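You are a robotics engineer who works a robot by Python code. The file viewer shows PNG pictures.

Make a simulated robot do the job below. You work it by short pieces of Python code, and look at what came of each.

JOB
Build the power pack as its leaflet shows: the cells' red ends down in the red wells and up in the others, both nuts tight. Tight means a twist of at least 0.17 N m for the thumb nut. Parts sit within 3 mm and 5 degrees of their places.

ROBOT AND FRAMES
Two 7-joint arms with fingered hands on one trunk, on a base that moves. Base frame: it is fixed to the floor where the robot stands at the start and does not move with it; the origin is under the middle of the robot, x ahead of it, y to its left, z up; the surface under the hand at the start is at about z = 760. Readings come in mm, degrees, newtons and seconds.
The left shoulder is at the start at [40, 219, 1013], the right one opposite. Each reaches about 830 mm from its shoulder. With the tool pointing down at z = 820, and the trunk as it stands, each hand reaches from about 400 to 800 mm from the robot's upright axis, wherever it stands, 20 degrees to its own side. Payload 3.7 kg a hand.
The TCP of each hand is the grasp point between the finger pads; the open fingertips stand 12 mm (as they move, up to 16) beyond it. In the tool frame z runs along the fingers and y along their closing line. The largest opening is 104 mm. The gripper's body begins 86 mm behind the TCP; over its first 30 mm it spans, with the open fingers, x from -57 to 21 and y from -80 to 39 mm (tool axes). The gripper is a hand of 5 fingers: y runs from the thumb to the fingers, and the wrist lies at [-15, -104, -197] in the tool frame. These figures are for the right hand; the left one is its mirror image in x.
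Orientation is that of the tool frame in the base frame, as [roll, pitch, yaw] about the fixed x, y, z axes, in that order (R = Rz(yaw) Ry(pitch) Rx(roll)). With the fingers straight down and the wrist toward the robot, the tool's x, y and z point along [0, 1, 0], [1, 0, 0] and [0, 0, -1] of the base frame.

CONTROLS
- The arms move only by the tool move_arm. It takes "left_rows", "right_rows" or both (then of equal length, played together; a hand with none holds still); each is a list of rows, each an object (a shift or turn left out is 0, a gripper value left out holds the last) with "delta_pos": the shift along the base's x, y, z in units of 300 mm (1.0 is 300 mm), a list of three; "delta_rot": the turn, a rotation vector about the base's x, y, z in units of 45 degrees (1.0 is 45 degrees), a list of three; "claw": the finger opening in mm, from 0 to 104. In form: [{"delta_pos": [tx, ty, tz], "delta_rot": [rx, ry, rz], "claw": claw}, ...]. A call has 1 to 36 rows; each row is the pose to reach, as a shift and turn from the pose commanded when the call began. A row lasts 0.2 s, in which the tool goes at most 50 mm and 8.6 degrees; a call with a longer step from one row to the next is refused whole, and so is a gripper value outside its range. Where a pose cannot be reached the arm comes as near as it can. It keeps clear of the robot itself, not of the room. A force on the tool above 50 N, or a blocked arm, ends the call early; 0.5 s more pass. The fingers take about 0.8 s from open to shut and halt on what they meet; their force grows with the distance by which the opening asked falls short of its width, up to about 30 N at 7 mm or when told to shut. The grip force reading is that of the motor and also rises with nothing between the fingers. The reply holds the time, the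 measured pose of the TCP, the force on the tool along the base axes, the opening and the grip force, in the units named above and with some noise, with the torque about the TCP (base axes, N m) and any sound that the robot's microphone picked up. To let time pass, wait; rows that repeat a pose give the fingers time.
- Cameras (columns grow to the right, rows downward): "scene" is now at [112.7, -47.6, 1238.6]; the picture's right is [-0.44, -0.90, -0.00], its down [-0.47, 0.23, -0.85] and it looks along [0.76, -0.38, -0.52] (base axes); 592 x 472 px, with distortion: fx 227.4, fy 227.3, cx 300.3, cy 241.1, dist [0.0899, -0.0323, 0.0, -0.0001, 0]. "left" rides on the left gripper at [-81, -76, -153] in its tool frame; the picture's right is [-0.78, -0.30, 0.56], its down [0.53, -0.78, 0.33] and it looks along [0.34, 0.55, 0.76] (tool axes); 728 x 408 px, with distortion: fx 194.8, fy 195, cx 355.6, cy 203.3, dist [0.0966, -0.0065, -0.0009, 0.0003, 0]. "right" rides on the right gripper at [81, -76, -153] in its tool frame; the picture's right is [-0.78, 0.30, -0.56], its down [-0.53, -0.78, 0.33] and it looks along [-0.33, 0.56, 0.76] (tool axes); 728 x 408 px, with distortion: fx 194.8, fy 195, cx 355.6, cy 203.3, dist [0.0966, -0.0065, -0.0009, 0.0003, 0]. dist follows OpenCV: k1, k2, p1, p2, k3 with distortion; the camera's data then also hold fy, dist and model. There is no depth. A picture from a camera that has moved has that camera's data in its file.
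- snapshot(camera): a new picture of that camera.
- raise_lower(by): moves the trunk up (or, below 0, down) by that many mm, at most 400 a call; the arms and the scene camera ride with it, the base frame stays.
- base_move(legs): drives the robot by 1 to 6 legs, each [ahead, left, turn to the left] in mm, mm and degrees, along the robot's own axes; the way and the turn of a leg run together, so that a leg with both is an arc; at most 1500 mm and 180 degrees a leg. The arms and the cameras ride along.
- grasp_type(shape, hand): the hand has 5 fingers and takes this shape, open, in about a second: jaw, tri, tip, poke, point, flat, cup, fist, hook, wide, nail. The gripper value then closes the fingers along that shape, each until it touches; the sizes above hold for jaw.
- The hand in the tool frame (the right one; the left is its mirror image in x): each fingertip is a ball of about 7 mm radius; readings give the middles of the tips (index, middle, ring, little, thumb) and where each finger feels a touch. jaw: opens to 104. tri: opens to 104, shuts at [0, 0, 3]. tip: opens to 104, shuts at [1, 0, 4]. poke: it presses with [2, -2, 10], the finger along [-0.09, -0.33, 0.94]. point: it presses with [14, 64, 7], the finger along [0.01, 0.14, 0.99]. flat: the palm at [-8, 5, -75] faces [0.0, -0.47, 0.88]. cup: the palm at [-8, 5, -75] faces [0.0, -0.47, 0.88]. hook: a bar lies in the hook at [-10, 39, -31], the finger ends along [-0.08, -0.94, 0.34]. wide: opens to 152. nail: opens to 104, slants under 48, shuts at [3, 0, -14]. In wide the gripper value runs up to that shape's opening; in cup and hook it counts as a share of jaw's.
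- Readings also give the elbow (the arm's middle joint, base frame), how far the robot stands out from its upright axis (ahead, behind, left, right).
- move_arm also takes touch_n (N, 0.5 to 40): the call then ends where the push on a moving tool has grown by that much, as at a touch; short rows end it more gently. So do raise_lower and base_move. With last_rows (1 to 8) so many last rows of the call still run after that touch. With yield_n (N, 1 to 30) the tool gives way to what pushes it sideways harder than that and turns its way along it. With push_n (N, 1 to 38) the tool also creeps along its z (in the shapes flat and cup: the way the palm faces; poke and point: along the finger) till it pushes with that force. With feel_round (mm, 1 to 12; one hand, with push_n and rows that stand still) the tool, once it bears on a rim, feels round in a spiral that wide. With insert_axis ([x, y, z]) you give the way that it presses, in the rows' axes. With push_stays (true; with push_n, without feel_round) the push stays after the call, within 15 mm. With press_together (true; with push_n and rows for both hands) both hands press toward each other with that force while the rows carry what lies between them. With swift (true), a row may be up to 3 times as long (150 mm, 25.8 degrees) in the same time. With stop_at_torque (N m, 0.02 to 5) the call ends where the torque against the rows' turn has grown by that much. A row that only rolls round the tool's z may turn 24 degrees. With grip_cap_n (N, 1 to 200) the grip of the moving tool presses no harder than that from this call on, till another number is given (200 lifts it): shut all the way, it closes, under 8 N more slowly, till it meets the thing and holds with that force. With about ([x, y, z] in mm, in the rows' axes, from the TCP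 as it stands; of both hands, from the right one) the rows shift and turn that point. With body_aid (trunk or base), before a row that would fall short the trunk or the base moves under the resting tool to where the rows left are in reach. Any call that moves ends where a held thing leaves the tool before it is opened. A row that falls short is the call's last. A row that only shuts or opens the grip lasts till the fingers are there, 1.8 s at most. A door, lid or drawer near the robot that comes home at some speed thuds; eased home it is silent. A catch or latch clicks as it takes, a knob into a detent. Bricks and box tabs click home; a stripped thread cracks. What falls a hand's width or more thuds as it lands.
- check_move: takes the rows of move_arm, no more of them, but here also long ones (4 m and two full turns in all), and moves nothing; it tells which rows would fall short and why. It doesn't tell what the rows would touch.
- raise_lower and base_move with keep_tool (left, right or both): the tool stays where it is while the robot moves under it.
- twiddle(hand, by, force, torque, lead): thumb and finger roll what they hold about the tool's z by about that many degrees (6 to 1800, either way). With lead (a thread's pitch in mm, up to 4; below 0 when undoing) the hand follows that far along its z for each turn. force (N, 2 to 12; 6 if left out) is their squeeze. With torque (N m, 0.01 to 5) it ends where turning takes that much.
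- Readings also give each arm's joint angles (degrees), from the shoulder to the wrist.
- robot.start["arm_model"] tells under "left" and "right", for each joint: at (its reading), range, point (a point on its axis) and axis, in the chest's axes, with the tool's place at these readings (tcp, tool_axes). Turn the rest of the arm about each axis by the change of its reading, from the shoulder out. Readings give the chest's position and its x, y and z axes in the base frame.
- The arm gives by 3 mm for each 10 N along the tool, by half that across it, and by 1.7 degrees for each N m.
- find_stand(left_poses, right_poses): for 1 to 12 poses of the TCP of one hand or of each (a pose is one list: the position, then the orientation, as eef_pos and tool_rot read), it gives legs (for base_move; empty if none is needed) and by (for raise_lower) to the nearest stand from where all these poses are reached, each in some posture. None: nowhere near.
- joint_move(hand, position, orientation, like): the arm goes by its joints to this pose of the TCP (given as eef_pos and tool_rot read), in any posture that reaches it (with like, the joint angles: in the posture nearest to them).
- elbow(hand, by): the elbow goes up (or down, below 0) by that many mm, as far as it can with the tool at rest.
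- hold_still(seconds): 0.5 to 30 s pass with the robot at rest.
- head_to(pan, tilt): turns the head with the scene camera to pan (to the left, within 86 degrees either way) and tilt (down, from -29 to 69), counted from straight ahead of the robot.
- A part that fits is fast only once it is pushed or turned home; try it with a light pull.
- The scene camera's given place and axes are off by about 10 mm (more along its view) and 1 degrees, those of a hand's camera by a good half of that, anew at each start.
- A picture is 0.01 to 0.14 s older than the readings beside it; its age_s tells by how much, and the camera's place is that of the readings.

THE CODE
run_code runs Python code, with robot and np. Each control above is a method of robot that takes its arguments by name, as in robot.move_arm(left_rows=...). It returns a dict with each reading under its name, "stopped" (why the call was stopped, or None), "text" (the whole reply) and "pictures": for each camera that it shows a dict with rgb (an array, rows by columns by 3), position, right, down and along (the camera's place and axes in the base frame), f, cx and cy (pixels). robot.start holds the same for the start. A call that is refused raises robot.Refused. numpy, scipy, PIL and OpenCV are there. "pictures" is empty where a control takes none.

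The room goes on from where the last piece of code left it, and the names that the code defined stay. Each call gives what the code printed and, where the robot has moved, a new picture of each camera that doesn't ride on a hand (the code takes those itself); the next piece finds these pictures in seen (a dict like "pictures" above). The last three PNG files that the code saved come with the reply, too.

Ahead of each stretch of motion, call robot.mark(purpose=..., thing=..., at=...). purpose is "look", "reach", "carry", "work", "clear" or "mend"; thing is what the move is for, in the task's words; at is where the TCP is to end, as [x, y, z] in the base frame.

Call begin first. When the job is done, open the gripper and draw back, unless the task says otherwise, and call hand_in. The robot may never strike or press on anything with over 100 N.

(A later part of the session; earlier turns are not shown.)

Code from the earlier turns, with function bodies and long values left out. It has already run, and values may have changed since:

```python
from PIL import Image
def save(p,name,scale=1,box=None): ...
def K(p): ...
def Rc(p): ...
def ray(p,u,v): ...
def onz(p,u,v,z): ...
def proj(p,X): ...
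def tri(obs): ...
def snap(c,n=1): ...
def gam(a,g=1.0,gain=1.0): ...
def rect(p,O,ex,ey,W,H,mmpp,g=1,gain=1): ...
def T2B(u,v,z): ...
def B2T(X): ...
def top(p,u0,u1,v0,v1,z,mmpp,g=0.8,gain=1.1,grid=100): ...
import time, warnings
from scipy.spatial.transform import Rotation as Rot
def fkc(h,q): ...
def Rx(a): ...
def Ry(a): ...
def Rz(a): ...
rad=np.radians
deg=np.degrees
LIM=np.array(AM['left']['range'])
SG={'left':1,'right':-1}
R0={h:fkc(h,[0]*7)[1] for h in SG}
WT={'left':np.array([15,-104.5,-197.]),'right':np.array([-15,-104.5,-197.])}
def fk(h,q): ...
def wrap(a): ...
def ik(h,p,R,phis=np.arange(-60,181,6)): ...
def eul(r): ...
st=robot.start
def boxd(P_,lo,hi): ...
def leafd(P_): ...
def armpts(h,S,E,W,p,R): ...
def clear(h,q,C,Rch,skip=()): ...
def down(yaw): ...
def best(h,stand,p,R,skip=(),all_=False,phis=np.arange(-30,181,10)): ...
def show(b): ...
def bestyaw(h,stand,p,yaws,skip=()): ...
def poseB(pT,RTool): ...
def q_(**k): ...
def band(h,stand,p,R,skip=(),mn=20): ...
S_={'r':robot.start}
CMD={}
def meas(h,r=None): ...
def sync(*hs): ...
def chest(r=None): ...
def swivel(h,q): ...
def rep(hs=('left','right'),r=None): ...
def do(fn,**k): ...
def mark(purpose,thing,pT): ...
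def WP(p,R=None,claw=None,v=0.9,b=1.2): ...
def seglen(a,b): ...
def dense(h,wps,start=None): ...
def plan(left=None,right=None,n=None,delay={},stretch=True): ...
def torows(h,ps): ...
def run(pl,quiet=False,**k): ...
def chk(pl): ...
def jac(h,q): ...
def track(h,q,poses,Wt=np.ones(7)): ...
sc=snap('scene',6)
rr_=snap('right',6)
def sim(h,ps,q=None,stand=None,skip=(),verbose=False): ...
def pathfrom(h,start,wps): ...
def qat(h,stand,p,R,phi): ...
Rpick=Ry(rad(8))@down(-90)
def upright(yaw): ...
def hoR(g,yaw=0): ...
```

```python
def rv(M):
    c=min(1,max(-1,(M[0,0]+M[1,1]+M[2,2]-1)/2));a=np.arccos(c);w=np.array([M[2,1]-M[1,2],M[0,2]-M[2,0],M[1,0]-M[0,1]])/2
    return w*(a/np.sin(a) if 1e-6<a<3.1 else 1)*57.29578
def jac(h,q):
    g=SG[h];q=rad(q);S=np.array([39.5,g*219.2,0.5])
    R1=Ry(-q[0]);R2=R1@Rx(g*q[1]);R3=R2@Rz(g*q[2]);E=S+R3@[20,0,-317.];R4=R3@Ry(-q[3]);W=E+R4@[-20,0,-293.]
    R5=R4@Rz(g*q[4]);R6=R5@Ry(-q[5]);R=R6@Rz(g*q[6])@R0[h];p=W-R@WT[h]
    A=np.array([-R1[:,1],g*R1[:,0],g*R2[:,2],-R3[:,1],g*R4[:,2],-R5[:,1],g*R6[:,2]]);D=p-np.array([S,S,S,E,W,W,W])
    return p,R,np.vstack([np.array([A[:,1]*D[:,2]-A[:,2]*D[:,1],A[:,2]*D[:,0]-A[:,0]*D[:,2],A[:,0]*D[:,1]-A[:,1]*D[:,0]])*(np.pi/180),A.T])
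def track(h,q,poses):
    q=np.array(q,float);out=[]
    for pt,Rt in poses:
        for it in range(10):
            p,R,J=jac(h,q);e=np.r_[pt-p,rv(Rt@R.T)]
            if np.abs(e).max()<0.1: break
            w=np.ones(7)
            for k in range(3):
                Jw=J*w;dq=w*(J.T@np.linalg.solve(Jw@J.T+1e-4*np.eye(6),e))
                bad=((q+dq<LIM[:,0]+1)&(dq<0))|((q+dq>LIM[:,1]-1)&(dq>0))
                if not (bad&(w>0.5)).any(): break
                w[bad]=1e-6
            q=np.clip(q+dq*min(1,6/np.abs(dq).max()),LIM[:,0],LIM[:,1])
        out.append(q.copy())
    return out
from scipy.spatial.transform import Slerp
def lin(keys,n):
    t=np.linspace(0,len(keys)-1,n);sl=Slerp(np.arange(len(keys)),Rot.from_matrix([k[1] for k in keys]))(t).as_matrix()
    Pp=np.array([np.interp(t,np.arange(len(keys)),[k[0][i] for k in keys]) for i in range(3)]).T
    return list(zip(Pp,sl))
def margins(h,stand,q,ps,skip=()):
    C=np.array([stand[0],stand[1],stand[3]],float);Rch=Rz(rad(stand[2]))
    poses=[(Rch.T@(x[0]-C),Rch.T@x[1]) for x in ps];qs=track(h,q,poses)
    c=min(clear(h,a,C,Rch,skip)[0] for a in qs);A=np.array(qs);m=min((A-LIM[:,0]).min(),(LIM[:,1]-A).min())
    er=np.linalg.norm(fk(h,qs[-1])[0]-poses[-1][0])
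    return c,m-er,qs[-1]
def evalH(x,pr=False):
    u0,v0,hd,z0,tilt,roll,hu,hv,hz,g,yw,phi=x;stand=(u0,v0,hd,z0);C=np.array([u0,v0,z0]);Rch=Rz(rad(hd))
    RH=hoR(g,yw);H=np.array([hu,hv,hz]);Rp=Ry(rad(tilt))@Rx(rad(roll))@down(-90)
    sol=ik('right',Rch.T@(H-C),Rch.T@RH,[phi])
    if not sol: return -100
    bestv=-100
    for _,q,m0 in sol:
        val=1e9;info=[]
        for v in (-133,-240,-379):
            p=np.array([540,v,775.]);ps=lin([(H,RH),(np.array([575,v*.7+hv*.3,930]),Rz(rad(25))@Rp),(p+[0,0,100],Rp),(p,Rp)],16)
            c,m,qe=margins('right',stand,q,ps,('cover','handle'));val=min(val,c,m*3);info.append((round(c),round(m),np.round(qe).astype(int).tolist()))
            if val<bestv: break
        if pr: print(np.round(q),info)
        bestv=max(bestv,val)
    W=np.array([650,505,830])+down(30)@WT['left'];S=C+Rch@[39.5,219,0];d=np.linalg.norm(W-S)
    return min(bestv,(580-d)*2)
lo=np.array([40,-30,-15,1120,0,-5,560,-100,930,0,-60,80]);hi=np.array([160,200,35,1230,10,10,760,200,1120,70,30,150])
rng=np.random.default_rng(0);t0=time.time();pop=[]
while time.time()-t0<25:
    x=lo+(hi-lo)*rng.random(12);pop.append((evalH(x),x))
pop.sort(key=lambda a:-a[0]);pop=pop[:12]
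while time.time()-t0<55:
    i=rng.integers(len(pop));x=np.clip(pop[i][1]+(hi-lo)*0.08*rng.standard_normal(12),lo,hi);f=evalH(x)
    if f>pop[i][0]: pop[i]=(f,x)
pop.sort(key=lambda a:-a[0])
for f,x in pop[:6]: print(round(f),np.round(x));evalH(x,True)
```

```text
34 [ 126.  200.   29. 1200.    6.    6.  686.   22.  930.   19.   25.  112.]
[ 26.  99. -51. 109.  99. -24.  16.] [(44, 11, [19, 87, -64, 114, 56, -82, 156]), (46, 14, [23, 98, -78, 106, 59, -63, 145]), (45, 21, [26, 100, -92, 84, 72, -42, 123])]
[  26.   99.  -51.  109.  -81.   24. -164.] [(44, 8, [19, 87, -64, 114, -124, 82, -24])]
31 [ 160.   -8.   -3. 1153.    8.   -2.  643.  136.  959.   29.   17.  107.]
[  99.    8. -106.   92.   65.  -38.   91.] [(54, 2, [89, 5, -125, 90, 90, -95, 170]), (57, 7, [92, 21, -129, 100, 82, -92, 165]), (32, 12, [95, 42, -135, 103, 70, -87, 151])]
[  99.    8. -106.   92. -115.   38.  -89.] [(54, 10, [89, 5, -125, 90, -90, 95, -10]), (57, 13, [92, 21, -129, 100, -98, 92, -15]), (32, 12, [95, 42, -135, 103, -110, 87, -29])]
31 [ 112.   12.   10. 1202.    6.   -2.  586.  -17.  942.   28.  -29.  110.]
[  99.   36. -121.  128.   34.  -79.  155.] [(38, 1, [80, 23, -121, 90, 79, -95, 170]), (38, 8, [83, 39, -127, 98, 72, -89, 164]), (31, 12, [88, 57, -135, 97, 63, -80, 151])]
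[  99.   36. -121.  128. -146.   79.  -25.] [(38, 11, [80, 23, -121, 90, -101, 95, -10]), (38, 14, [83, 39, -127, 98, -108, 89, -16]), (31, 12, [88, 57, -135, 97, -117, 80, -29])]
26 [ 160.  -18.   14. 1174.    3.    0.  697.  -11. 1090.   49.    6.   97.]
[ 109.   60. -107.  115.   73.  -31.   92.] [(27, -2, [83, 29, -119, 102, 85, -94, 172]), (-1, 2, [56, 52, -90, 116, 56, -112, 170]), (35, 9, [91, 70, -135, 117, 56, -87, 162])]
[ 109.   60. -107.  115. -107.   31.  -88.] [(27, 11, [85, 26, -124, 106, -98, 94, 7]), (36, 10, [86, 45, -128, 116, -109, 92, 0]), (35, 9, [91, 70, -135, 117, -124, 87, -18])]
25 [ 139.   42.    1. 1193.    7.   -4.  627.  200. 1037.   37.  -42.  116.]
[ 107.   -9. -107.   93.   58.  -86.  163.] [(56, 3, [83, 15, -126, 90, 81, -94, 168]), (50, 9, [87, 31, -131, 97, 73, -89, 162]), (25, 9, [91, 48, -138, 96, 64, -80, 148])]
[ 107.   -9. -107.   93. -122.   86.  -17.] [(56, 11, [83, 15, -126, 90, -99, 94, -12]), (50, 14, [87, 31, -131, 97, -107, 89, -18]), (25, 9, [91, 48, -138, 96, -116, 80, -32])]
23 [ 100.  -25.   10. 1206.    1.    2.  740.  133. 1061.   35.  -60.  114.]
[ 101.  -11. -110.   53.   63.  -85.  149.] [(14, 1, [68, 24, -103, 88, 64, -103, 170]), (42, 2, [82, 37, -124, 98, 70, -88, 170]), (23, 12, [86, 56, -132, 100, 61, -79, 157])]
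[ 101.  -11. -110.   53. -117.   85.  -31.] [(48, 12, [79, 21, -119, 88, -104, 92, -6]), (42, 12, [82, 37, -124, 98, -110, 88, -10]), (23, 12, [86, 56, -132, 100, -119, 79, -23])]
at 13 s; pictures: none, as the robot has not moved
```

```python
def evalH2(x,pr=False):
    u0,v0,hd,z0,tilt,roll,hu,hv,hz,g,yw,phi=x;stand=(u0,v0,hd,z0);C=np.array([u0,v0,z0]);Rch=Rz(rad(hd))
    RH=hoR(g,yw);H=np.array([hu,hv,hz]);Rp=Ry(rad(tilt))@Rx(rad(roll))@down(-90)
    sol=ik('right',Rch.T@(H-C),Rch.T@RH,[phi])
    if not sol: return -100
    bestv=-100
    for _,q,m0 in sol:
        val=1e9;info=[]
        for v in (-379,-133,-240):
            p=np.array([537,v,775.]);ps=lin([(H,RH),(np.array([570,v*.7+hv*.3,940]),Rz(rad(25))@Rp),(p+[0,0,100],Rp),(p,Rp)],16)
            c,m,qe=margins('right',stand,q,ps,('cover','handle'));val=min(val,c,m*2.5);info.append((round(c),round(m),np.round(qe).astype(int).tolist(),round(swivel('right',qe))))
            if val<bestv: break
        if pr: print('  ',np.round(q),info)
        bestv=max(bestv,val)
    W=np.array([650,505,830])+down(0)@WT['left'];S=C+Rch@[39.5,219,0];d=np.linalg.norm(W-S)
    return min(bestv,(575-d)*2)
lo=np.array([100,120,15,1150,2,0,600,0,940,20,-30,80]);hi=np.array([155,260,45,1230,5,6,740,200,1060,60,30,160])
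t0=time.time();pop=[]
while time.time()-t0<20:
    x=lo+(hi-lo)*rng.random(12);pop.append((evalH2(x),x))
pop.sort(key=lambda a:-a[0]);pop=pop[:8]
while time.time()-t0<55:
    i=rng.integers(len(pop));x=np.clip(pop[i][1]+(hi-lo)*0.1*rng.standard_normal(12),lo,hi);f=evalH2(x)
    if f>pop[i][0]: pop[i]=(f,x)
pop.sort(key=lambda a:-a[0])
for f,x in pop[:6]: print(round(f),np.round(x));evalH2(x,True)
```

```text
35 [ 107.  246.   30. 1230.    2.    5.  689.   13. 1051.   24.   -7.  138.]
   [  9. 128. -45. 117.  76.  -7.  82.] [(37, 19, [17, 94, -93, 69, 79, -30, 119], 164), (35, 14, [8, 89, -61, 107, 52, -70, 157], 130), (39, 19, [14, 96, -78, 96, 56, -51, 147], 148)]
   [   9.  128.  -45.  117. -104.    7.  -98.] [(37, 19, [17, 94, -93, 69, -101, 30, -61], 164), (35, 14, [8, 89, -61, 107, -128, 70, -23], 130), (39, 19, [14, 96, -78, 96, -124, 51, -33], 148)]
33 [ 110.  254.   29. 1227.    4.    1.  740.  108. 1060.   23.  -11.   87.]
   [ 39.  87. -36. 112.  62. -59.  78.] [(34, 22, [24, 93, -96, 70, 72, -37, 123], 159), (33, 14, [17, 86, -68, 106, 51, -77, 154], 125), (36, 17, [21, 94, -81, 95, 55, -59, 145], 143)]
   [  39.   87.  -36.  112. -118.   59. -102.] [(34, 22, [24, 93, -96, 70, -108, 37, -57], 159), (33, 14, [17, 86, -68, 106, -129, 77, -26], 125), (36, 17, [21, 94, -81, 95, -125, 59, -35], 143)]
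32 [ 109.  257.   28. 1206.    2.    5.  723.  157.  948.   28.  -30.  124.]
   [-50. 118.  21. 119.  33. -53. 149.] [(35, 16, [-4, 97, -72, 71, 84, -29, 115], 165), (32, 13, [-7, 93, -44, 110, 54, -70, 155], 130), (37, 16, [-1, 100, -63, 98, 60, -49, 145], 150)]
   [ -50.  118.   21.  119. -147.   53.  -31.] [(35, 16, [-4, 97, -72, 71, -96, 29, -65], 165), (32, 13, [-7, 93, -44, 110, -126, 70, -25], 130), (37, 16, [-1, 100, -63, 98, -120, 49, -35], 150)]
31 [ 100.  184.   29. 1167.    3.    5.  697.  102. 1059.   30.  -28.  124.]
   [-14. 125.   8. 125.  62. -51. 134.] [(34, 14, [10, 106, -77, 89, 73, -42, 127], 155), (48, 8, [-48, 103, 0, 117, 65, -74, 164], 131), (39, 13, [-4, 104, -52, 110, 63, -61, 150], 142)]
   [ -14.  125.    8.  125. -118.   51.  -46.] [(34, 14, [10, 106, -77, 89, -107, 42, -53], 155), (48, 12, [-48, 103, 0, 117, -115, 74, -16], 131), (39, 13, [-4, 104, -52, 110, -117, 61, -30], 142)]
31 [ 106.  260.   29. 1214.    3.    4.  668.  114.  968.   39.   27.  106.]
   [ 59.  94. -80.  99. 139. -33. -14.] [(31, 23, [27, 95, -99, 68, 79, -34, 115], 160), (31, 12, [33, 91, -84, 108, 53, -72, 154], 128), (32, 17, [33, 97, -92, 96, 57, -55, 142], 143)]
   [ 59.  94. -80.  99. -41.  33. 166.] [(44, 1, [-57, 101, -34, 68, 96, -21, 117], -178)]
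28 [ 135.  260.   24. 1152.    3.    6.  738.   36.  964.   20.   -1.  126.]
   [ -7. 117. -18. 108.  90. -20.  59.] [(31, 11, [1, 106, -72, 81, 82, -34, 114], 160), (37, 11, [-18, 104, -32, 119, 60, -69, 156], 135), (37, 12, [-2, 109, -58, 107, 63, -51, 143], 149)]
   [  -7.  117.  -18.  108.  -90.   20. -121.] [(31, 11, [1, 106, -72, 81, -98, 34, -66], 160), (37, 11, [-18, 104, -32, 119, -120, 69, -24], 135), (37, 12, [-2, 109, -58, 107, -117, 51, -37], 149)]
at 13 s; pictures: none, as the robot has not moved
```

```python
C,Rch=chest();r=S_['r']
ST=(122,232,29,1226)
for t in np.linspace(0,1,6):
    Cc=C+(np.array([ST[0],ST[1],C[2]])-C)*t;Rr=Rz(rad(24.8+(ST[2]-24.8)*t))
    print(t,[(clear(h,r[h+'_joint angles'],Cc,Rr),Cc+Rr@fk(h,r[h+'_joint angles'])[3]) for h in SG])
pR=Cc+Rr@fk('right',r['right_joint angles'])[0];RR=Rr@fk('right',r['right_joint angles'])[1];print(pR)
Rp=Ry(rad(3))@Rx(rad(4))@down(-90)
for phi in (35,60,90,110,130):
    q=qat('right',ST,pR,RR,phi)
    if q is None: print(phi,None);continue
    if q[5]>0: q=q.copy();q[4]=wrap(q[4]+180);q[5]*=-1;q[6]=wrap(q[6]+180)
    print(phi,np.round(q))
    ps=pathfrom('right',(pR,RR),[WP((600,-40,1040),down(-20)),WP((545,-168,940),Rp),WP((537,-168,775),Rp)])
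    sim('right',ps,q,ST,('cover','handle'),verbose=4)
```

```text
0.0 [((np.float64(195.47657713086042), 'leaf', 16), array([ 191.9,  416.5, 1208.7])), ((np.float64(61.63334186861597), 'shelf', 12), array([ 251.2, -411.7, 1042. ]))]
0.2 [((np.float64(198.87658990663272), 'bin', 15), array([ 209.5,  465.7, 1208.7])), ((np.float64(56.00199030030939), 'leaf', 5), array([ 281. , -361.6, 1042. ]))]
0.4 [((np.float64(198.87658990663272), 'bin', 15), array([ 227.2,  514.8, 1208.7])), ((np.float64(29.986504794443803), 'leaf', 5), array([ 310.7, -311.3, 1042. ]))]
0.6000000000000001 [((np.float64(198.87658990663272), 'bin', 15), array([ 244.8,  563.9, 1208.7])), ((np.float64(4.01990230003851), 'leaf', 5), array([ 340.4, -261. , 1042. ]))]
0.8 [((np.float64(199.75412357324888), 'bin', 15), array([ 262.3,  612.8, 1208.7])), ((np.float64(-21.896709999109255), 'leaf', 5), array([ 370.1, -210.5, 1042. ]))]
1.0 [((np.float64(202.42613330360825), 'bin', 15), array([ 279.9,  661.6, 1208.7])), ((np.float64(-47.489187521121124), 'leaf', 5), array([ 399.7, -160. , 1042. ]))]
[ 564.5   44.1 1090.1]
35 [  -1.   52.   46.  142.   72. -113.   22.]
    0 [ 566.    40.5 1088. ] [  -1   52   46  142   71 -114   23] phi 35 -46 leaf5 err 0.1
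    4 [ 586.3   -7.5 1059.4] [ -12   50   48  143   52 -114   38] phi 41 -19 leaf5 err 0.0
    8 [ 591.2  -60.6 1023.9] [ -26   53   47  140   38 -114   64] phi 54 20 leaf5 err 0.0
    12 [ 567.5 -115.7  980.8] [ -47   58   52  135   40 -114   96] phi 71 67 leaf7 err 0.1
    16 [ 543.7 -167.   905.7] [ -55   59   45  123   42 -110  122] phi 82 44 leaf8 err 0.1
    20 [ 537. -168.  775.] [-45  60  15 108  33 -91 132] phi 94 -29 leaf8 err 0.2
 sim right 21 rows: clr -46 leaf5 @0 lim 1@14 err 0.2 dq 10 end [-45, 60, 15, 108, 33, -91, 132] phi 94
60 [-37.  65.  67. 142.  79. -90.  28.]
    0 [ 566.    40.5 1088. ] [-38  65  67 142  78 -90  29] phi 60 52 leaf5 err 0.1
    4 [ 586.3   -7.5 1059.4] [-42  62  64 143  60 -96  50] phi 63 57 leaf5 err 0.0
    8 [ 591.2  -60.6 1023.9] [ -45   61   57  140   46 -105   74] phi 68 62 leaf5 err 0.0
    12 [ 567.5 -115.7  980.8] [ -49   59   53  135   41 -113   98] phi 73 72 leaf7 err 0.1
    16 [ 543.7 -167.   905.7] [ -56   59   46  123   43 -109  123] phi 83 46 leaf8 err 0.1
    20 [ 537. -168.  775.] [-46  61  14 108  34 -90 133] phi 96 -25 leaf8 err 0.2
 sim right 21 rows: clr -25 leaf8 @20 lim 1@3 err 0.2 dq 11 end [-46, 61, 14, 108, 34, -90, 133] phi 96
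90 [ 76. 116. -64. 142.  86. -61.  32.]
    0 [ 566.    40.5 1088. ] [ 76 116 -64 142  84 -61  34] phi 90 79 shelf5 err 0.1
    4 [ 586.3   -7.5 1059.4] [ 72 117 -69 143  65 -68  65] phi 95 76 shelf5 err 0.1
    8 [ 591.2  -60.6 1023.9] [ 69 114 -75 140  55 -81  94] phi 100 79 shelf5 err 0.0
    12 [ 567.5 -115.7  980.8] [ 66 112 -83 135  55 -90 119] phi 105 81 shelf5 err 0.0
    16 [ 543.7 -167.   905.7] [ 64 108 -95 123  59 -87 141] phi 114 74 leaf14 err 0.0
    20 [ 537. -168.  775.] [  56   91 -111  108   51  -69  156] phi 132 38 leaf9 err 0.0
 sim right 21 rows: clr 38 leaf9 @20 lim 1@3 err 0.1 dq 8 end [56, 91, -111, 108, 51, -69, 156] phi 132
110 [ 47. 126. -47. 142.  90. -42.  33.]
    0 [ 566.    40.5 1088. ] [ 46 127 -47 142  88 -42  36] phi 111 77 shelf5 err 0.1
    4 [ 586.3   -7.5 1059.4] [ 44 125 -52 143  65 -52  73] phi 113 77 shelf5 err 0.1
    8 [ 591.2  -60.6 1023.9] [ 41 119 -57 140  57 -69 102] phi 115 75 shelf5 err 0.0
    12 [ 567.5 -115.7  980.8] [ 39 116 -64 135  59 -79 125] phi 118 76 shelf5 err 0.0
    16 [ 543.7 -167.   905.7] [ 36 109 -74 123  63 -79 145] phi 125 74 leaf14 err 0.0
    20 [ 537. -168.  775.] [ 29  91 -85 108  51 -69 157] phi 133 39 leaf9 err 0.0
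 sim right 21 rows: clr 39 leaf9 @20 lim 1@3 err 0.1 dq 11 end [29, 91, -85, 108, 51, -69, 157] phi 133
130 [ 28. 139. -42. 142.  96. -22.  31.]
    0 [ 566.    40.5 1088. ] [ 27 141 -42 142  93 -21  36] phi 132 134 shelf5 err 0.0
    4 [ 586.3   -7.5 1059.4] [ 28 134 -46 143  62 -39  82] phi 128 114 shelf5 err 0.1
    8 [ 591.2  -60.6 1023.9] [ 25 126 -48 140  56 -60 109] phi 126 102 shelf5 err 0.0
    12 [ 567.5 -115.7  980.8] [ 23 120 -54 135  60 -71 130] phi 128 96 shelf5 err 0.0
    16 [ 543.7 -167.   905.7] [ 19 111 -63 123  65 -73 148] phi 132 74 leaf14 err 0.0
    20 [ 537. -168.  775.] [ 13  91 -69 108  51 -68 157] phi 134 40 leaf9 err 0.0
 sim right 21 rows: clr 40 leaf9 @20 lim 1@3 err 0.2 dq 14 end [13, 91, -69, 108, 51, -68, 157] phi 134
at 13 s; pictures: none, as the robot has not moved
```

```python
def selfmotion(h,q,phi1,stand=None,step=1):
    p,R,*_=fk(h,q);ph=swivel(h,q);out=[np.array(q,float)]
    for f in np.arange(ph,phi1,step if phi1>ph else -step)[1:].tolist()+[phi1]:
        sol=ik(h,p,R,[f])
        if not sol: break
        b=min(sol,key=lambda x:np.abs(x[1]-out[-1]).max())
        if np.abs(b[1]-out[-1]).max()>25: break
        out.append(b[1])
    return out
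C,Rch=chest();q0=S_['r']['right_joint angles']
for q in selfmotion('right',q0,130)[::6]: print(np.round(q),'%.0f'%swivel('right',q),C+Rch@fk('right',q)[3],clear('right',q,C,Rch))
for tgt,yw in (((520,-150,1100),0),((520,-100,1100),0),((520,-230,1100),0),((480,-250,1080),-20)):
    ps=plan(right=[WP(tgt,down(yw))])['right'];print(tgt)
    q1=sim('right',ps)
    for q in selfmotion('right',q1,130)[::12]: print('    ',np.round(q),'%.0f'%swivel('right',q),C+Rch@fk('right',q)[3],'%.0f %s%d'%clear('right',q,C,Rch))
```

```text
[  -0.   52.   46.  142.   72. -114.   22.] 35 [ 250.8 -411.6 1041.2] (np.float64(62.12461898509913), 'shelf', 12)
[  -7.   56.   49.  142.   74. -108.   24.] 41 [ 237.2 -430.9 1058.5] (np.float64(62.124618985099175), 'shelf', 12)
[ -15.   59.   53.  142.   76. -102.   25.] 47 [ 223.9 -448.1 1078.1] (np.float64(62.12461898509913), 'shelf', 12)
[-24.  62.  58. 142.  78. -97.  27.] 53 [ 211.  -463.  1099.8] (np.float64(62.12461898509913), 'shelf', 12)
[-35.  65.  66. 142.  79. -91.  28.] 59 [ 198.7 -475.6 1123.2] (np.float64(62.12461898509922), 'shelf', 12)
[-47.  67.  74. 142.  80. -85.  29.] 65 [ 187.1 -485.6 1148.2] (np.float64(59.421571553111164), 'rwall', 5)
[-61.  68.  85. 142.  82. -80.  30.] 71 [ 176.3 -492.9 1174.4] (np.float64(52.09349748307352), 'rwall', 5)
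(520, -150, 1100)
 sim right 6 rows: clr 50 leaf5 @5 lim 2@0 err 0.2 dq 20 end [39, 63, -12, 130, 53, -111, 58] phi 57
     [  39.   63.  -12.  130.   53. -111.   58.] 57 [ 346.6 -392.8 1125. ] 50 leaf5
     [  49.   73.  -27.  130.   60. -102.   65.] 69 [ 336.2 -419.2 1173.1] 93 shelf8
     [ 83.  81. -67. 130.  64. -92.  70.] 81 [ 324.2 -434.8 1225.3] 59 shelf7
     [ 144.   79. -132.  130.   68.  -82.   75.] 93 [ 310.9 -438.9 1279.4] 6 shelf5
(520, -100, 1100)
 sim right 6 rows: clr 45 leaf5 @3 lim 2@4 err 0.0 dq 23 end [56, 59, -32, 129, 53, -113, 67] phi 61
     [  56.   59.  -32.  129.   53. -113.   67.] 61 [ 379.2 -362.4 1142.9] 52 leaf5
     [  71.   67.  -52.  129.   59. -103.   74.] 73 [ 372.5 -386.1 1192.6] 92 shelf5
     [ 99.  71. -84. 129.  64. -93.  79.] 85 [ 362.4 -399.2 1245.5] 40 shelf5
     [ 129.   69. -118.  129.   69.  -83.   84.] 97 [ 349.5 -401.2 1299.3] -14 shelf5
     [ 148.   62. -142.  129.   72.  -73.   87.] 109 [ 334.2 -391.8 1351.8] -65 shelf5
(520, -230, 1100)
 sim right 6 rows: clr 63 shelf12 @0 lim 2@0 err 0.1 dq 6 end [10, 66, 22, 129, 57, -107, 44] phi 52
     [  10.   66.   22.  129.   57. -107.   44.] 52 [ 289.7 -431.2 1108. ] 81 leaf5
     [ -3.  75.  29. 129.  62. -97.  50.] 64 [ 272.5 -457.7 1153.6] 69 shelf10
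     [-44.  83.  63. 129.  67. -87.  55.] 76 [ 256.4 -473.7 1204.2] 51 shelf9
(480, -250, 1080)
 sim right 8 rows: clr 63 shelf12 @0 lim 1@7 err 0.1 dq 9 end [-4, 69, 30, 138, 53, -114, 68] phi 60
     [  -4.   69.   30.  138.   53. -114.   68.] 60 [ 265.2 -450.5 1120.3] 95 rwall5
     [ -27.   78.   47.  138.   58. -104.   75.] 72 [ 250.6 -472.  1171.9] 73 rwall5
at 13 s; pictures: none, as the robot has not moved
```

```python
def simdrive(h,q,ST,keep=True,n=20,pr=True):
    C,Rch=chest();hd0=deg(np.arctan2(Rch[1,0],Rch[0,0]));p,R,*_=fk(h,q);pw=C+Rch@p;Rw=Rch@R;cs=[]
    for t in np.linspace(0,1,n):
        Cc=C+(np.array([ST[0],ST[1],ST[3]])-C)*t;Rr=Rz(rad(hd0+(ST[2]-hd0)*t))
        if keep: q=track(h,q,[(Rr.T@(pw-Cc),Rr.T@Rw)])[0]
        cs.append(clear(h,q,Cc,Rr))
    if pr: print(' drive',h,'clr %.0f %s%d'%min(cs),'end',np.round(q),'phi %.0f'%swivel(h,q),'E',Cc+Rr@fk(h,q)[3],'tcp',Cc+Rr@fk(h,q)[0])
    return q
for f in (35,50,62):
    qa=selfmotion('right',q0,f+0.1)[-1];qb=simdrive('right',qa,ST)
    for f2 in (None,110,130,150):
        qc=qb if f2 is None else selfmotion('right',qb,f2)[-1]
        print('  elbow',np.round(qc),'%.0f'%swivel('right',qc),fk('right',qc)[3][2]-fk('right',qb)[3][2])
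        ps=pathfrom('right',CMD['right'],[WP((540,-190,1075),down(-25)),WP((545,-168,940),Rp),WP((537,-168,775),Rp)])
        sim('right',ps,qc,ST,('cover','handle'))
```

```text
drive right clr 62 shelf12 end [ -47.   32.  112.  117.   95. -114.  -28.] phi 33 E [ 182.  -195.  1054.3] tcp [ 430.2 -220.1 1089. ]
  elbow [ -47.   32.  112.  117.   95. -114.  -28.] 33 0.0
 sim right 21 rows: clr -32 leaf8 @20 lim 1@15 err 0.2 dq 13 end [-44, 58, 16, 108, 32, -92, 130] phi 91
  elbow [-65.  26. 109. 117. 104. -95. -31.] 54 61.99948644965487
 sim right 21 rows: clr -26 leaf8 @20 lim 1@8 err 0.2 dq 11 end [-45, 61, 14, 108, 34, -90, 133] phi 95
  elbow [-65.  26. 109. 117. 104. -95. -31.] 54 61.99948644965487
 sim right 21 rows: clr -26 leaf8 @20 lim 1@8 err 0.2 dq 11 end [-45, 61, 14, 108, 34, -90, 133] phi 95
  elbow [-65.  26. 109. 117. 104. -95. -31.] 54 61.99948644965487
 sim right 21 rows: clr -26 leaf8 @20 lim 1@8 err 0.2 dq 11 end [-45, 61, 14, 108, 34, -90, 133] phi 95
 drive right clr 62 shelf12 end [ -47.   32.  112.  117.   95. -113.  -28.] phi 33 E [ 181.3 -195.1 1054.8] tcp [ 430.2 -220.1 1089. ]
  elbow [ -47.   32.  112.  117.   95. -113.  -28.] 33 0.0
 sim right 21 rows: clr -32 leaf8 @20 lim 1@15 err 0.2 dq 13 end [-44, 58, 15, 108, 32, -92, 130] phi 92
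  elbow [-65.  26. 109. 117. 104. -95. -31.] 54 62.22645153113096
 sim right 21 rows: clr -26 leaf8 @20 lim 1@8 err 0.1 dq 11 end [-46, 61, 14, 108, 34, -90, 133] phi 96
  elbow [-65.  26. 109. 117. 104. -95. -31.] 54 62.22645153113096
 sim right 21 rows: clr -26 leaf8 @20 lim 1@8 err 0.1 dq 11 end [-46, 61, 14, 108, 34, -90, 133] phi 96
  elbow [-65.  26. 109. 117. 104. -95. -31.] 54 62.22645153113096
 sim right 21 rows: clr -26 leaf8 @20 lim 1@8 err 0.1 dq 11 end [-46, 61, 14, 108, 34, -90, 133] phi 96
 drive right clr 62 shelf11 end [ -46.   32.  112.  117.   95. -114.  -28.] phi 33 E [ 183.1 -194.8 1053.6] tcp [ 430.2 -220.1 1089. ]
  elbow [ -46.   32.  112.  117.   95. -114.  -28.] 33 0.0
 sim right 21 rows: clr -31 leaf8 @20 lim 1@14 err 0.2 dq 13 end [-44, 59, 15, 108, 32, -92, 131] phi 92
  elbow [-66.  26. 109. 117. 104. -95. -31.] 55 65.15452384430601
 sim right 21 rows: clr -24 leaf8 @20 lim 0@8 err 0.1 dq 11 end [-46, 62, 14, 108, 35, -90, 134] phi 96
  elbow [-66.  26. 109. 117. 104. -95. -31.] 55 65.15452384430601
 sim right 21 rows: clr -24 leaf8 @20 lim 0@8 err 0.1 dq 11 end [-46, 62, 14, 108, 35, -90, 134] phi 96
  elbow [-66.  26. 109. 117. 104. -95. -31.] 55 65.15452384430601
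 sim right 21 rows: clr -24 leaf8 @20 lim 0@8 err 0.1 dq 11 end [-46, 62, 14, 108, 35, -90, 134] phi 96
at 13 s; pictures: none, as the robot has not moved
```

```python
def drive_to(u,v,hd,**k):
    x,y,h0=S_['r']['robot x, y, heading'];tgt=T2B(u,v,0);turn=hd-24.8-h0
    d=Rz(-rad(h0+turn/2))@(tgt-np.array([x,y,0]))
    if abs(turn)>1: d*=rad(turn/2)/np.sin(rad(turn/2))
    r=do('base_move',legs=[[float(d[0]),float(d[1]),float(turn)]],**k);sync();return r
mark('reach','first cell',(564,44,1090))
do('elbow',hand='right',by=90);rep(('right',))
q=S_['r']['right_joint angles'];simdrive('right',q,ST,keep=False)
C,Rch=chest()
if clear('right',q,np.array([ST[0],ST[1],ST[3]]),Rz(rad(ST[2])))[0]>35:
    drive_to(122,232,29);rep()
    l1=snap('left',6);r1=snap('right',6)
    save({'rgb':gam(l1['rgb'],0.8,1.1)},'l.png',2);save({'rgb':gam(r1['rgb'],0.8,1.1)},'r.png',2)
```

```text
t 14.5 chest [   2.2   -1.1 1228.2] hd 24.8 []
  right [ 429.9 -219.5 1088.4] err [-0.4  1.6  0.1] [0. 0. 0.] F [-0.4  0.5 -0.2] w 101.9 g 0.1 | q [-36, 65, 66, 142, 79, -90, 28] phi 60 clr 61 shelf12
 drive right clr 49 leaf5 end [-36.  65.  66. 142.  79. -90.  28.] phi 60 E [ 350.9 -229.1 1127. ] tcp [ 564.9   44.3 1089.1]
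t 17.0 chest [ 125.   233.5 1226.5] hd 28.6 []
  left [ 532.   445.3 1025.1] err [0. 0. 0.] [0. 0. 0.] F [ 0.2 -0.7 -0.3] w 98.2 g 0.1 | q [86, 18, -87, 111, 50, -94, 90] phi 86 clr 202 bin15
  right [ 567.5   40.9 1088.7] err [0. 0. 0.] [0. 0. 0.] F [ 0.3 -0.3  0.2] w 101.9 g 0.1 | q [-36, 65, 66, 142, 79, -90, 28] phi 59 clr 49 leaf5
at 17 s; pictures: scene, l.png, r.png
```

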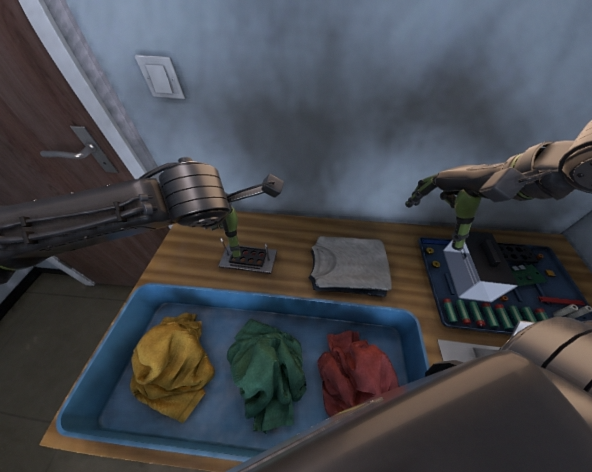

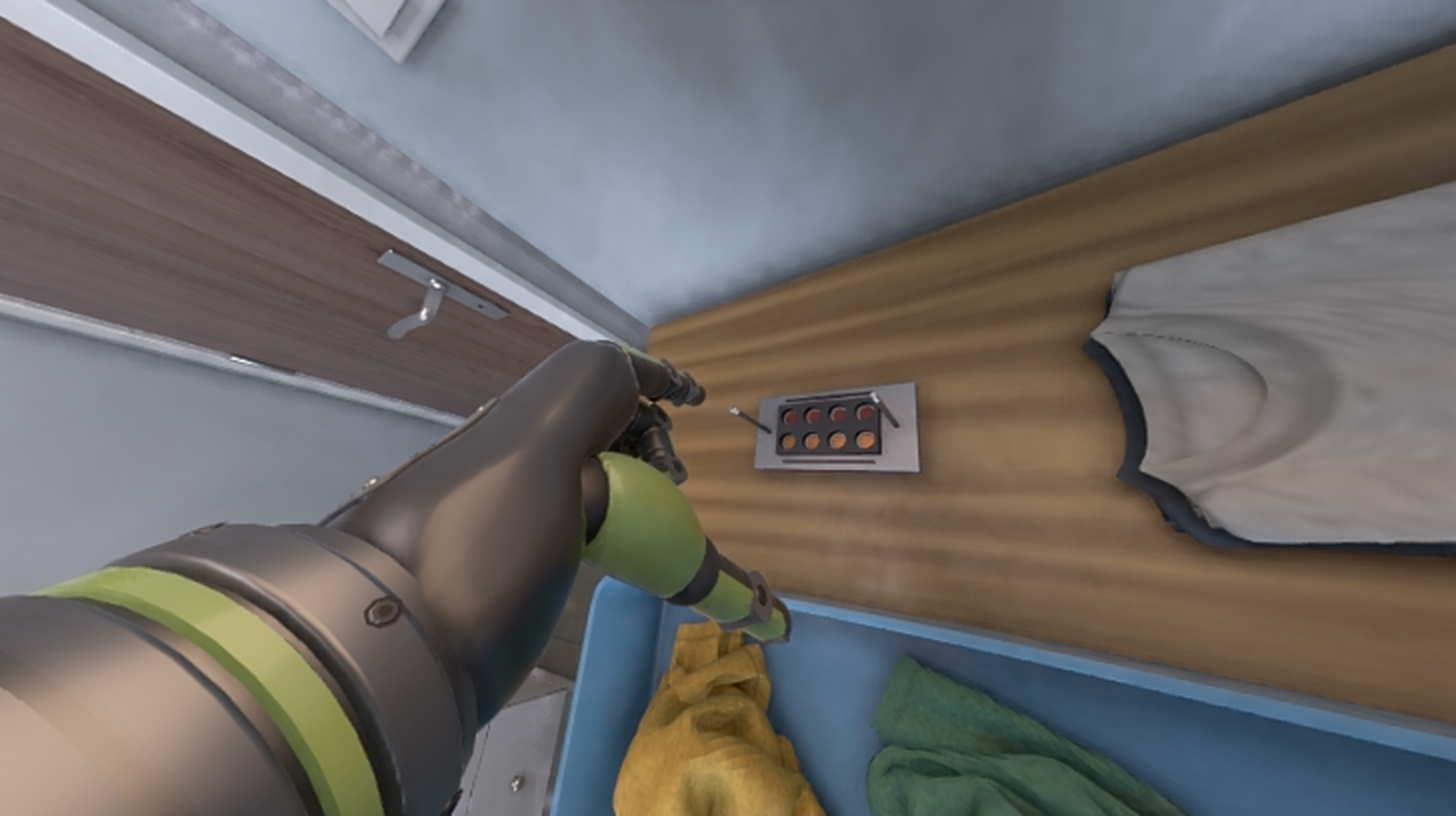

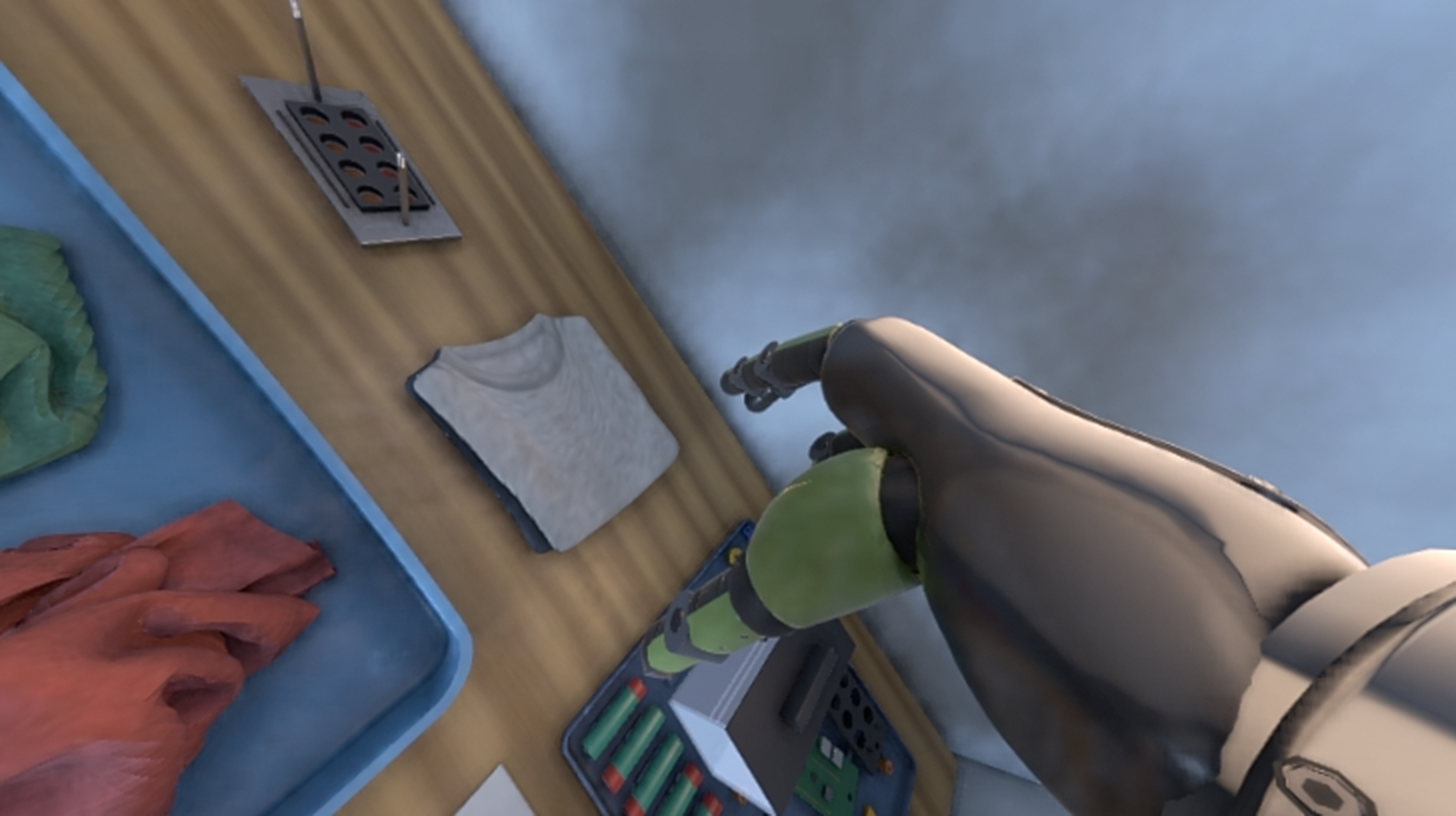

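```python
sc1=snap('scene',8)
Image.fromarray(top(sc1,440,880,-620,-60,768,0.45,0.7,1.2,50)).save('a.png')
Image.fromarray(top(l1,560,720,350,600,780,0.2,0.7,1.2,20)).save('b.png')
save({'rgb':gam(sc1['rgb'],0.75,1.1)},'c.png',8,(410,220,592,360))
C,Rch=chest();STN=(C[0],C[1],28.6,C[2])
def simjoint(h,q0,q1,n=16):
    C,Rch=chest()
    for t in np.linspace(0,1,n):
        q=np.array(q0)+(np.array(q1)-q0)*t;p,R,S,E,W=fk(h,q)
        print('  %.2f'%t,C+Rch@p,'z',(Rch@R)[:,2]*100,'E',C+Rch@E,'%.0f %s%d'%clear(h,q,C,Rch),'tip-leaf %.0f'%leafd(C+Rch@p))
hov=np.array([550,-140,1000.])
for ph in (110,125):
    o=best('right',STN,hov,Rp,all_=True,phis=[ph]);print([np.round(x[2]).tolist() for x in o])
qh=[x[2] for x in best('right',STN,hov,Rp,all_=True,phis=[120]) if x[2][5]<0 and x[2][1]>90][0]
simjoint('right',S_['r']['right_joint angles'],qh)
```

```text
[[48.0, 113.0, -64.0, 128.0, 74.0, -97.0, 139.0], [48.0, 113.0, -64.0, 128.0, -106.0, 97.0, -41.0]]
[[23.0, 120.0, -50.0, 128.0, 79.0, -83.0, 142.0], [23.0, 120.0, -50.0, 128.0, -101.0, 83.0, -38.0]]
  0.00 [ 566.4   42.4 1089.1] z [  -0.1   -0.  -100. ] E [ 350.4 -229.  1126.2] 49 leaf5 tip-leaf 205
  0.07 [ 565.4   63.3 1080.7] z [ -7.6   3.3 -99.7] E [ 369.9 -225.3 1134.8] 48 leaf5 tip-leaf 216
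  0.13 [ 563.5   79.8 1072.3] z [-14.7   5.4 -98.8] E [ 387.3 -221.7 1145.7] 53 leaf5 tip-leaf 225
  0.20 [ 561.5   91.7 1063.5] z [-21.    6.5 -97.6] E [ 402.1 -218.2 1158.7] 63 leaf5 tip-leaf 231
  0.27 [ 560.    98.6 1054.4] z [-26.4   7.1 -96.2] E [ 414.4 -215.1 1173.4] 77 leaf5 tip-leaf 234
  0.33 [ 559.3  100.4 1044.9] z [-30.7   7.4 -94.9] E [ 423.7 -212.5 1189.5] 94 leaf5 tip-leaf 234
  0.40 [ 559.7   97.  1035.5] z [-33.9   7.9 -93.8] E [ 430.1 -210.4 1206.6] 111 leaf5 tip-leaf 231
  0.47 [ 561.3   88.3 1026.5] z [-35.7   8.5 -93. ] E [ 433.5 -209.1 1224.4] 129 leaf5 tip-leaf 225
  0.53 [ 563.9   74.5 1018.2] z [-36.2   9.4 -92.7] E [ 433.8 -208.4 1242.5] 129 shelf5 tip-leaf 217
  0.60 [ 567.    55.5 1010.9] z [-35.3  10.5 -93. ] E [ 431.1 -208.5 1260.4] 120 shelf5 tip-leaf 206
  0.67 [ 570.1   31.8 1005.2] z [-33.   11.5 -93.7] E [ 425.2 -209.3 1277.9] 111 shelf5 tip-leaf 193
  0.73 [ 572.1    3.6 1001.1] z [-29.3  12.3 -94.8] E [ 416.4 -210.7 1294.5] 104 shelf5 tip-leaf 180
  0.80 [572.2 -28.5 998.7] z [-24.4  12.5 -96.2] E [ 404.7 -212.7 1309.9] 97 shelf5 tip-leaf 167
  0.87 [569.1 -63.7 997.8] z [-18.5  11.8 -97.6] E [ 390.3 -215.2 1323.7] 92 shelf5 tip-leaf 155
  0.93 [ 561.9 -101.3  998.1] z [-12.   10.  -98.8] E [ 373.3 -218.  1335.6] 88 shelf5 tip-leaf 146
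  1.00 [ 549.4 -140.   998.9] z [ -5.5   7.  -99.6] E [ 353.9 -220.9 1345.2] 84 shelf5 tip-leaf 134
at 17 s; pictures: a.png, b.png, c.png
```

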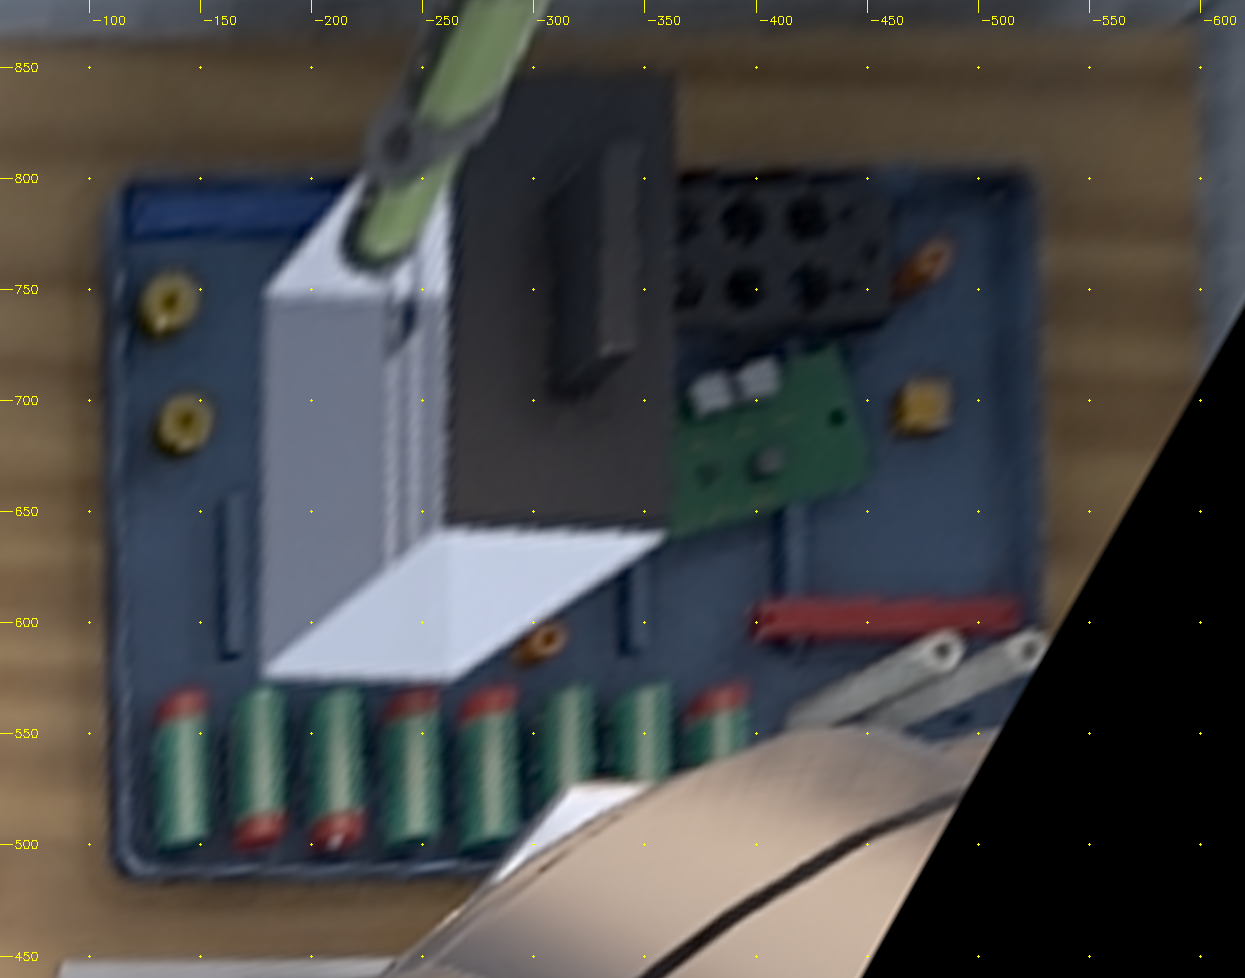

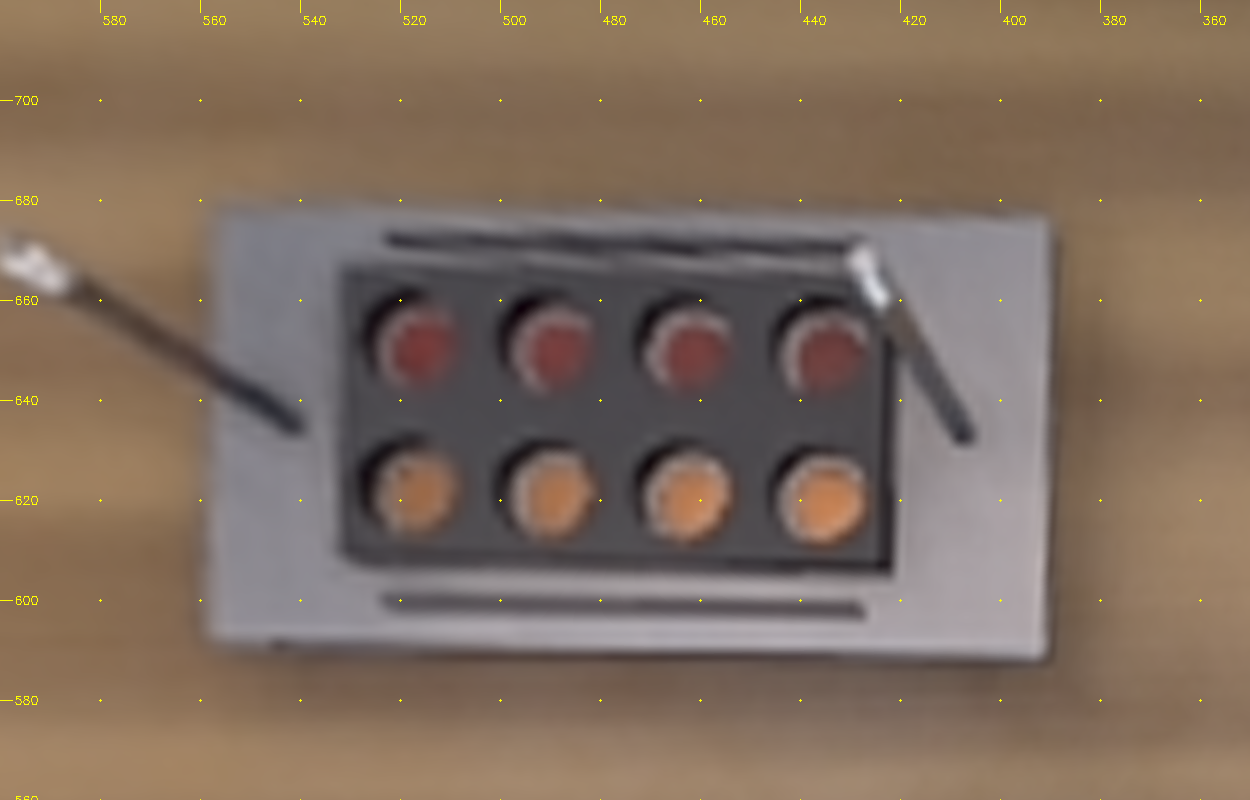

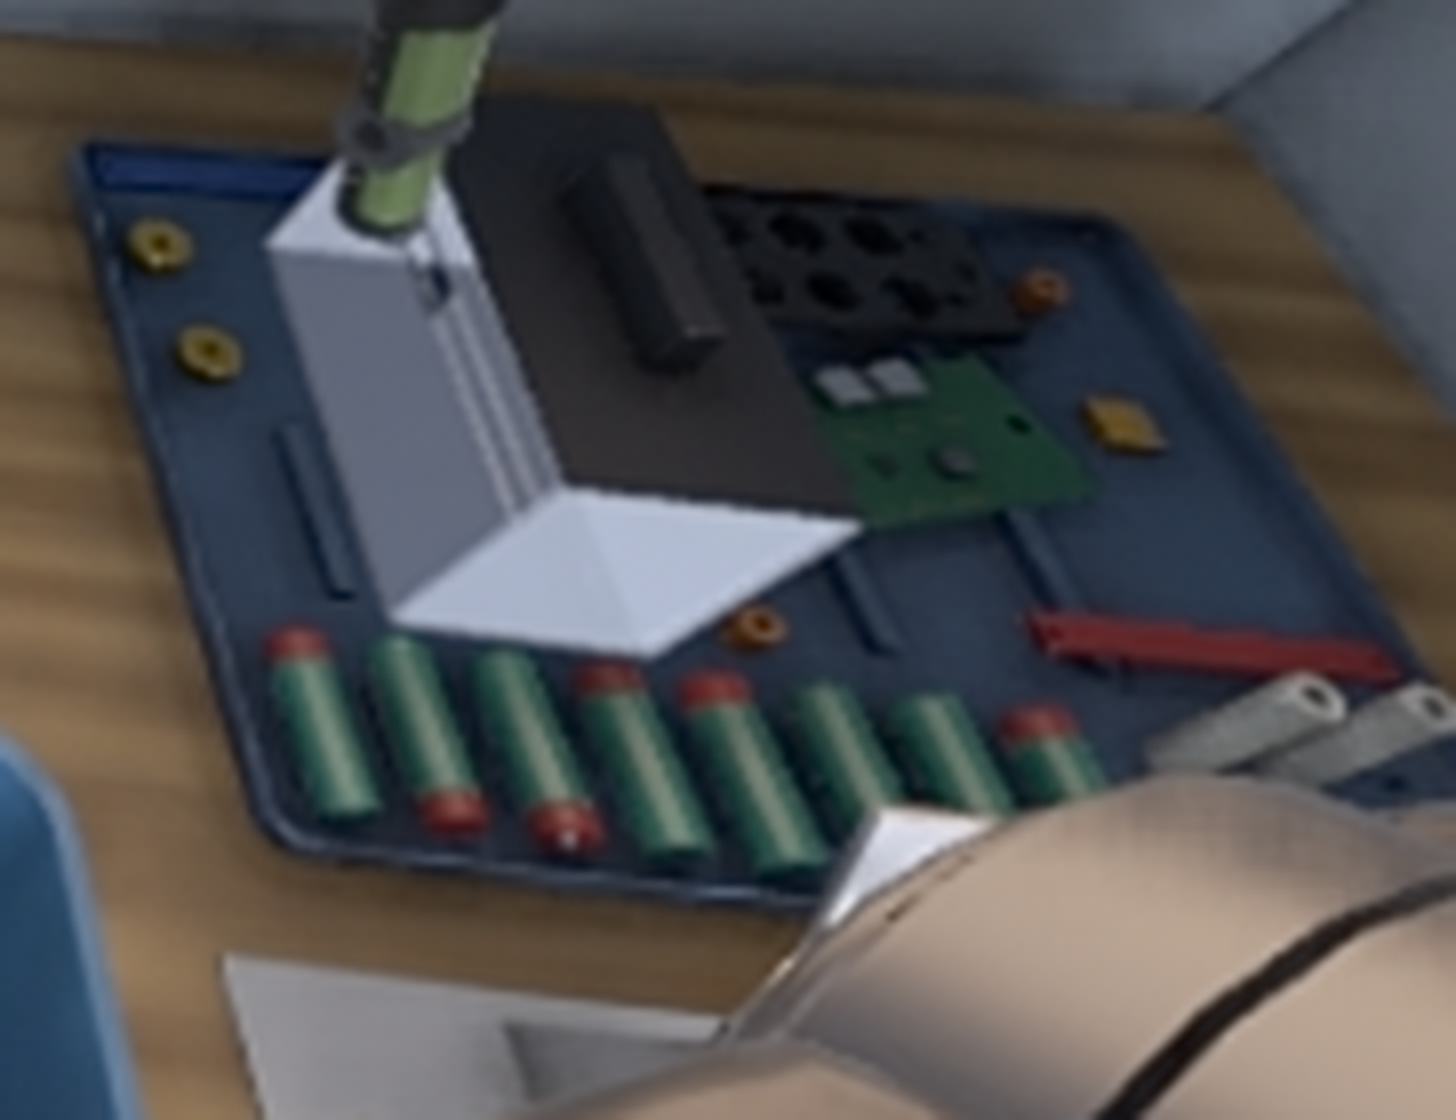

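```python
mark('reach','first cell',hov)
pb=poseB(hov,Rp)
r=do('joint_move',hand='right',position=pb[:3],orientation=pb[3:],like=[float(x) for x in qh]);CMD['right']=(hov.copy(),Rp.copy());rep()
r2=snap('right',6)
save({'rgb':gam(r2['rgb'],0.8,1.1)},'r.png',2)
Image.fromarray(top(r2,440,880,-620,-60,772,0.45,0.7,1.2,50)).save('a.png')
```

```text
t 21.6 chest [ 125.9  232.1 1226. ] hd 28.6 []
  left [ 532.1  444.9 1025.3] err [ 0.1 -0.4  0.2] [ 0.  -0.1 -0.2] F [-0.2  0.4  0.2] w 98.2 g 0.0 | q [86, 18, -87, 111, 50, -94, 90] phi 86 clr 202 bin15
  right [ 550.7 -139.3 1000.5] err [0.7 0.7 0.5] [-0.1 -0.   0.3] F [-0.5 -0.1  0.3] w 101.9 g 0.1 | q [30, 117, -53, 129, 78, -87, 141] phi 120 clr 84 shelf5
at 22 s; pictures: scene, r.png, a.png
```

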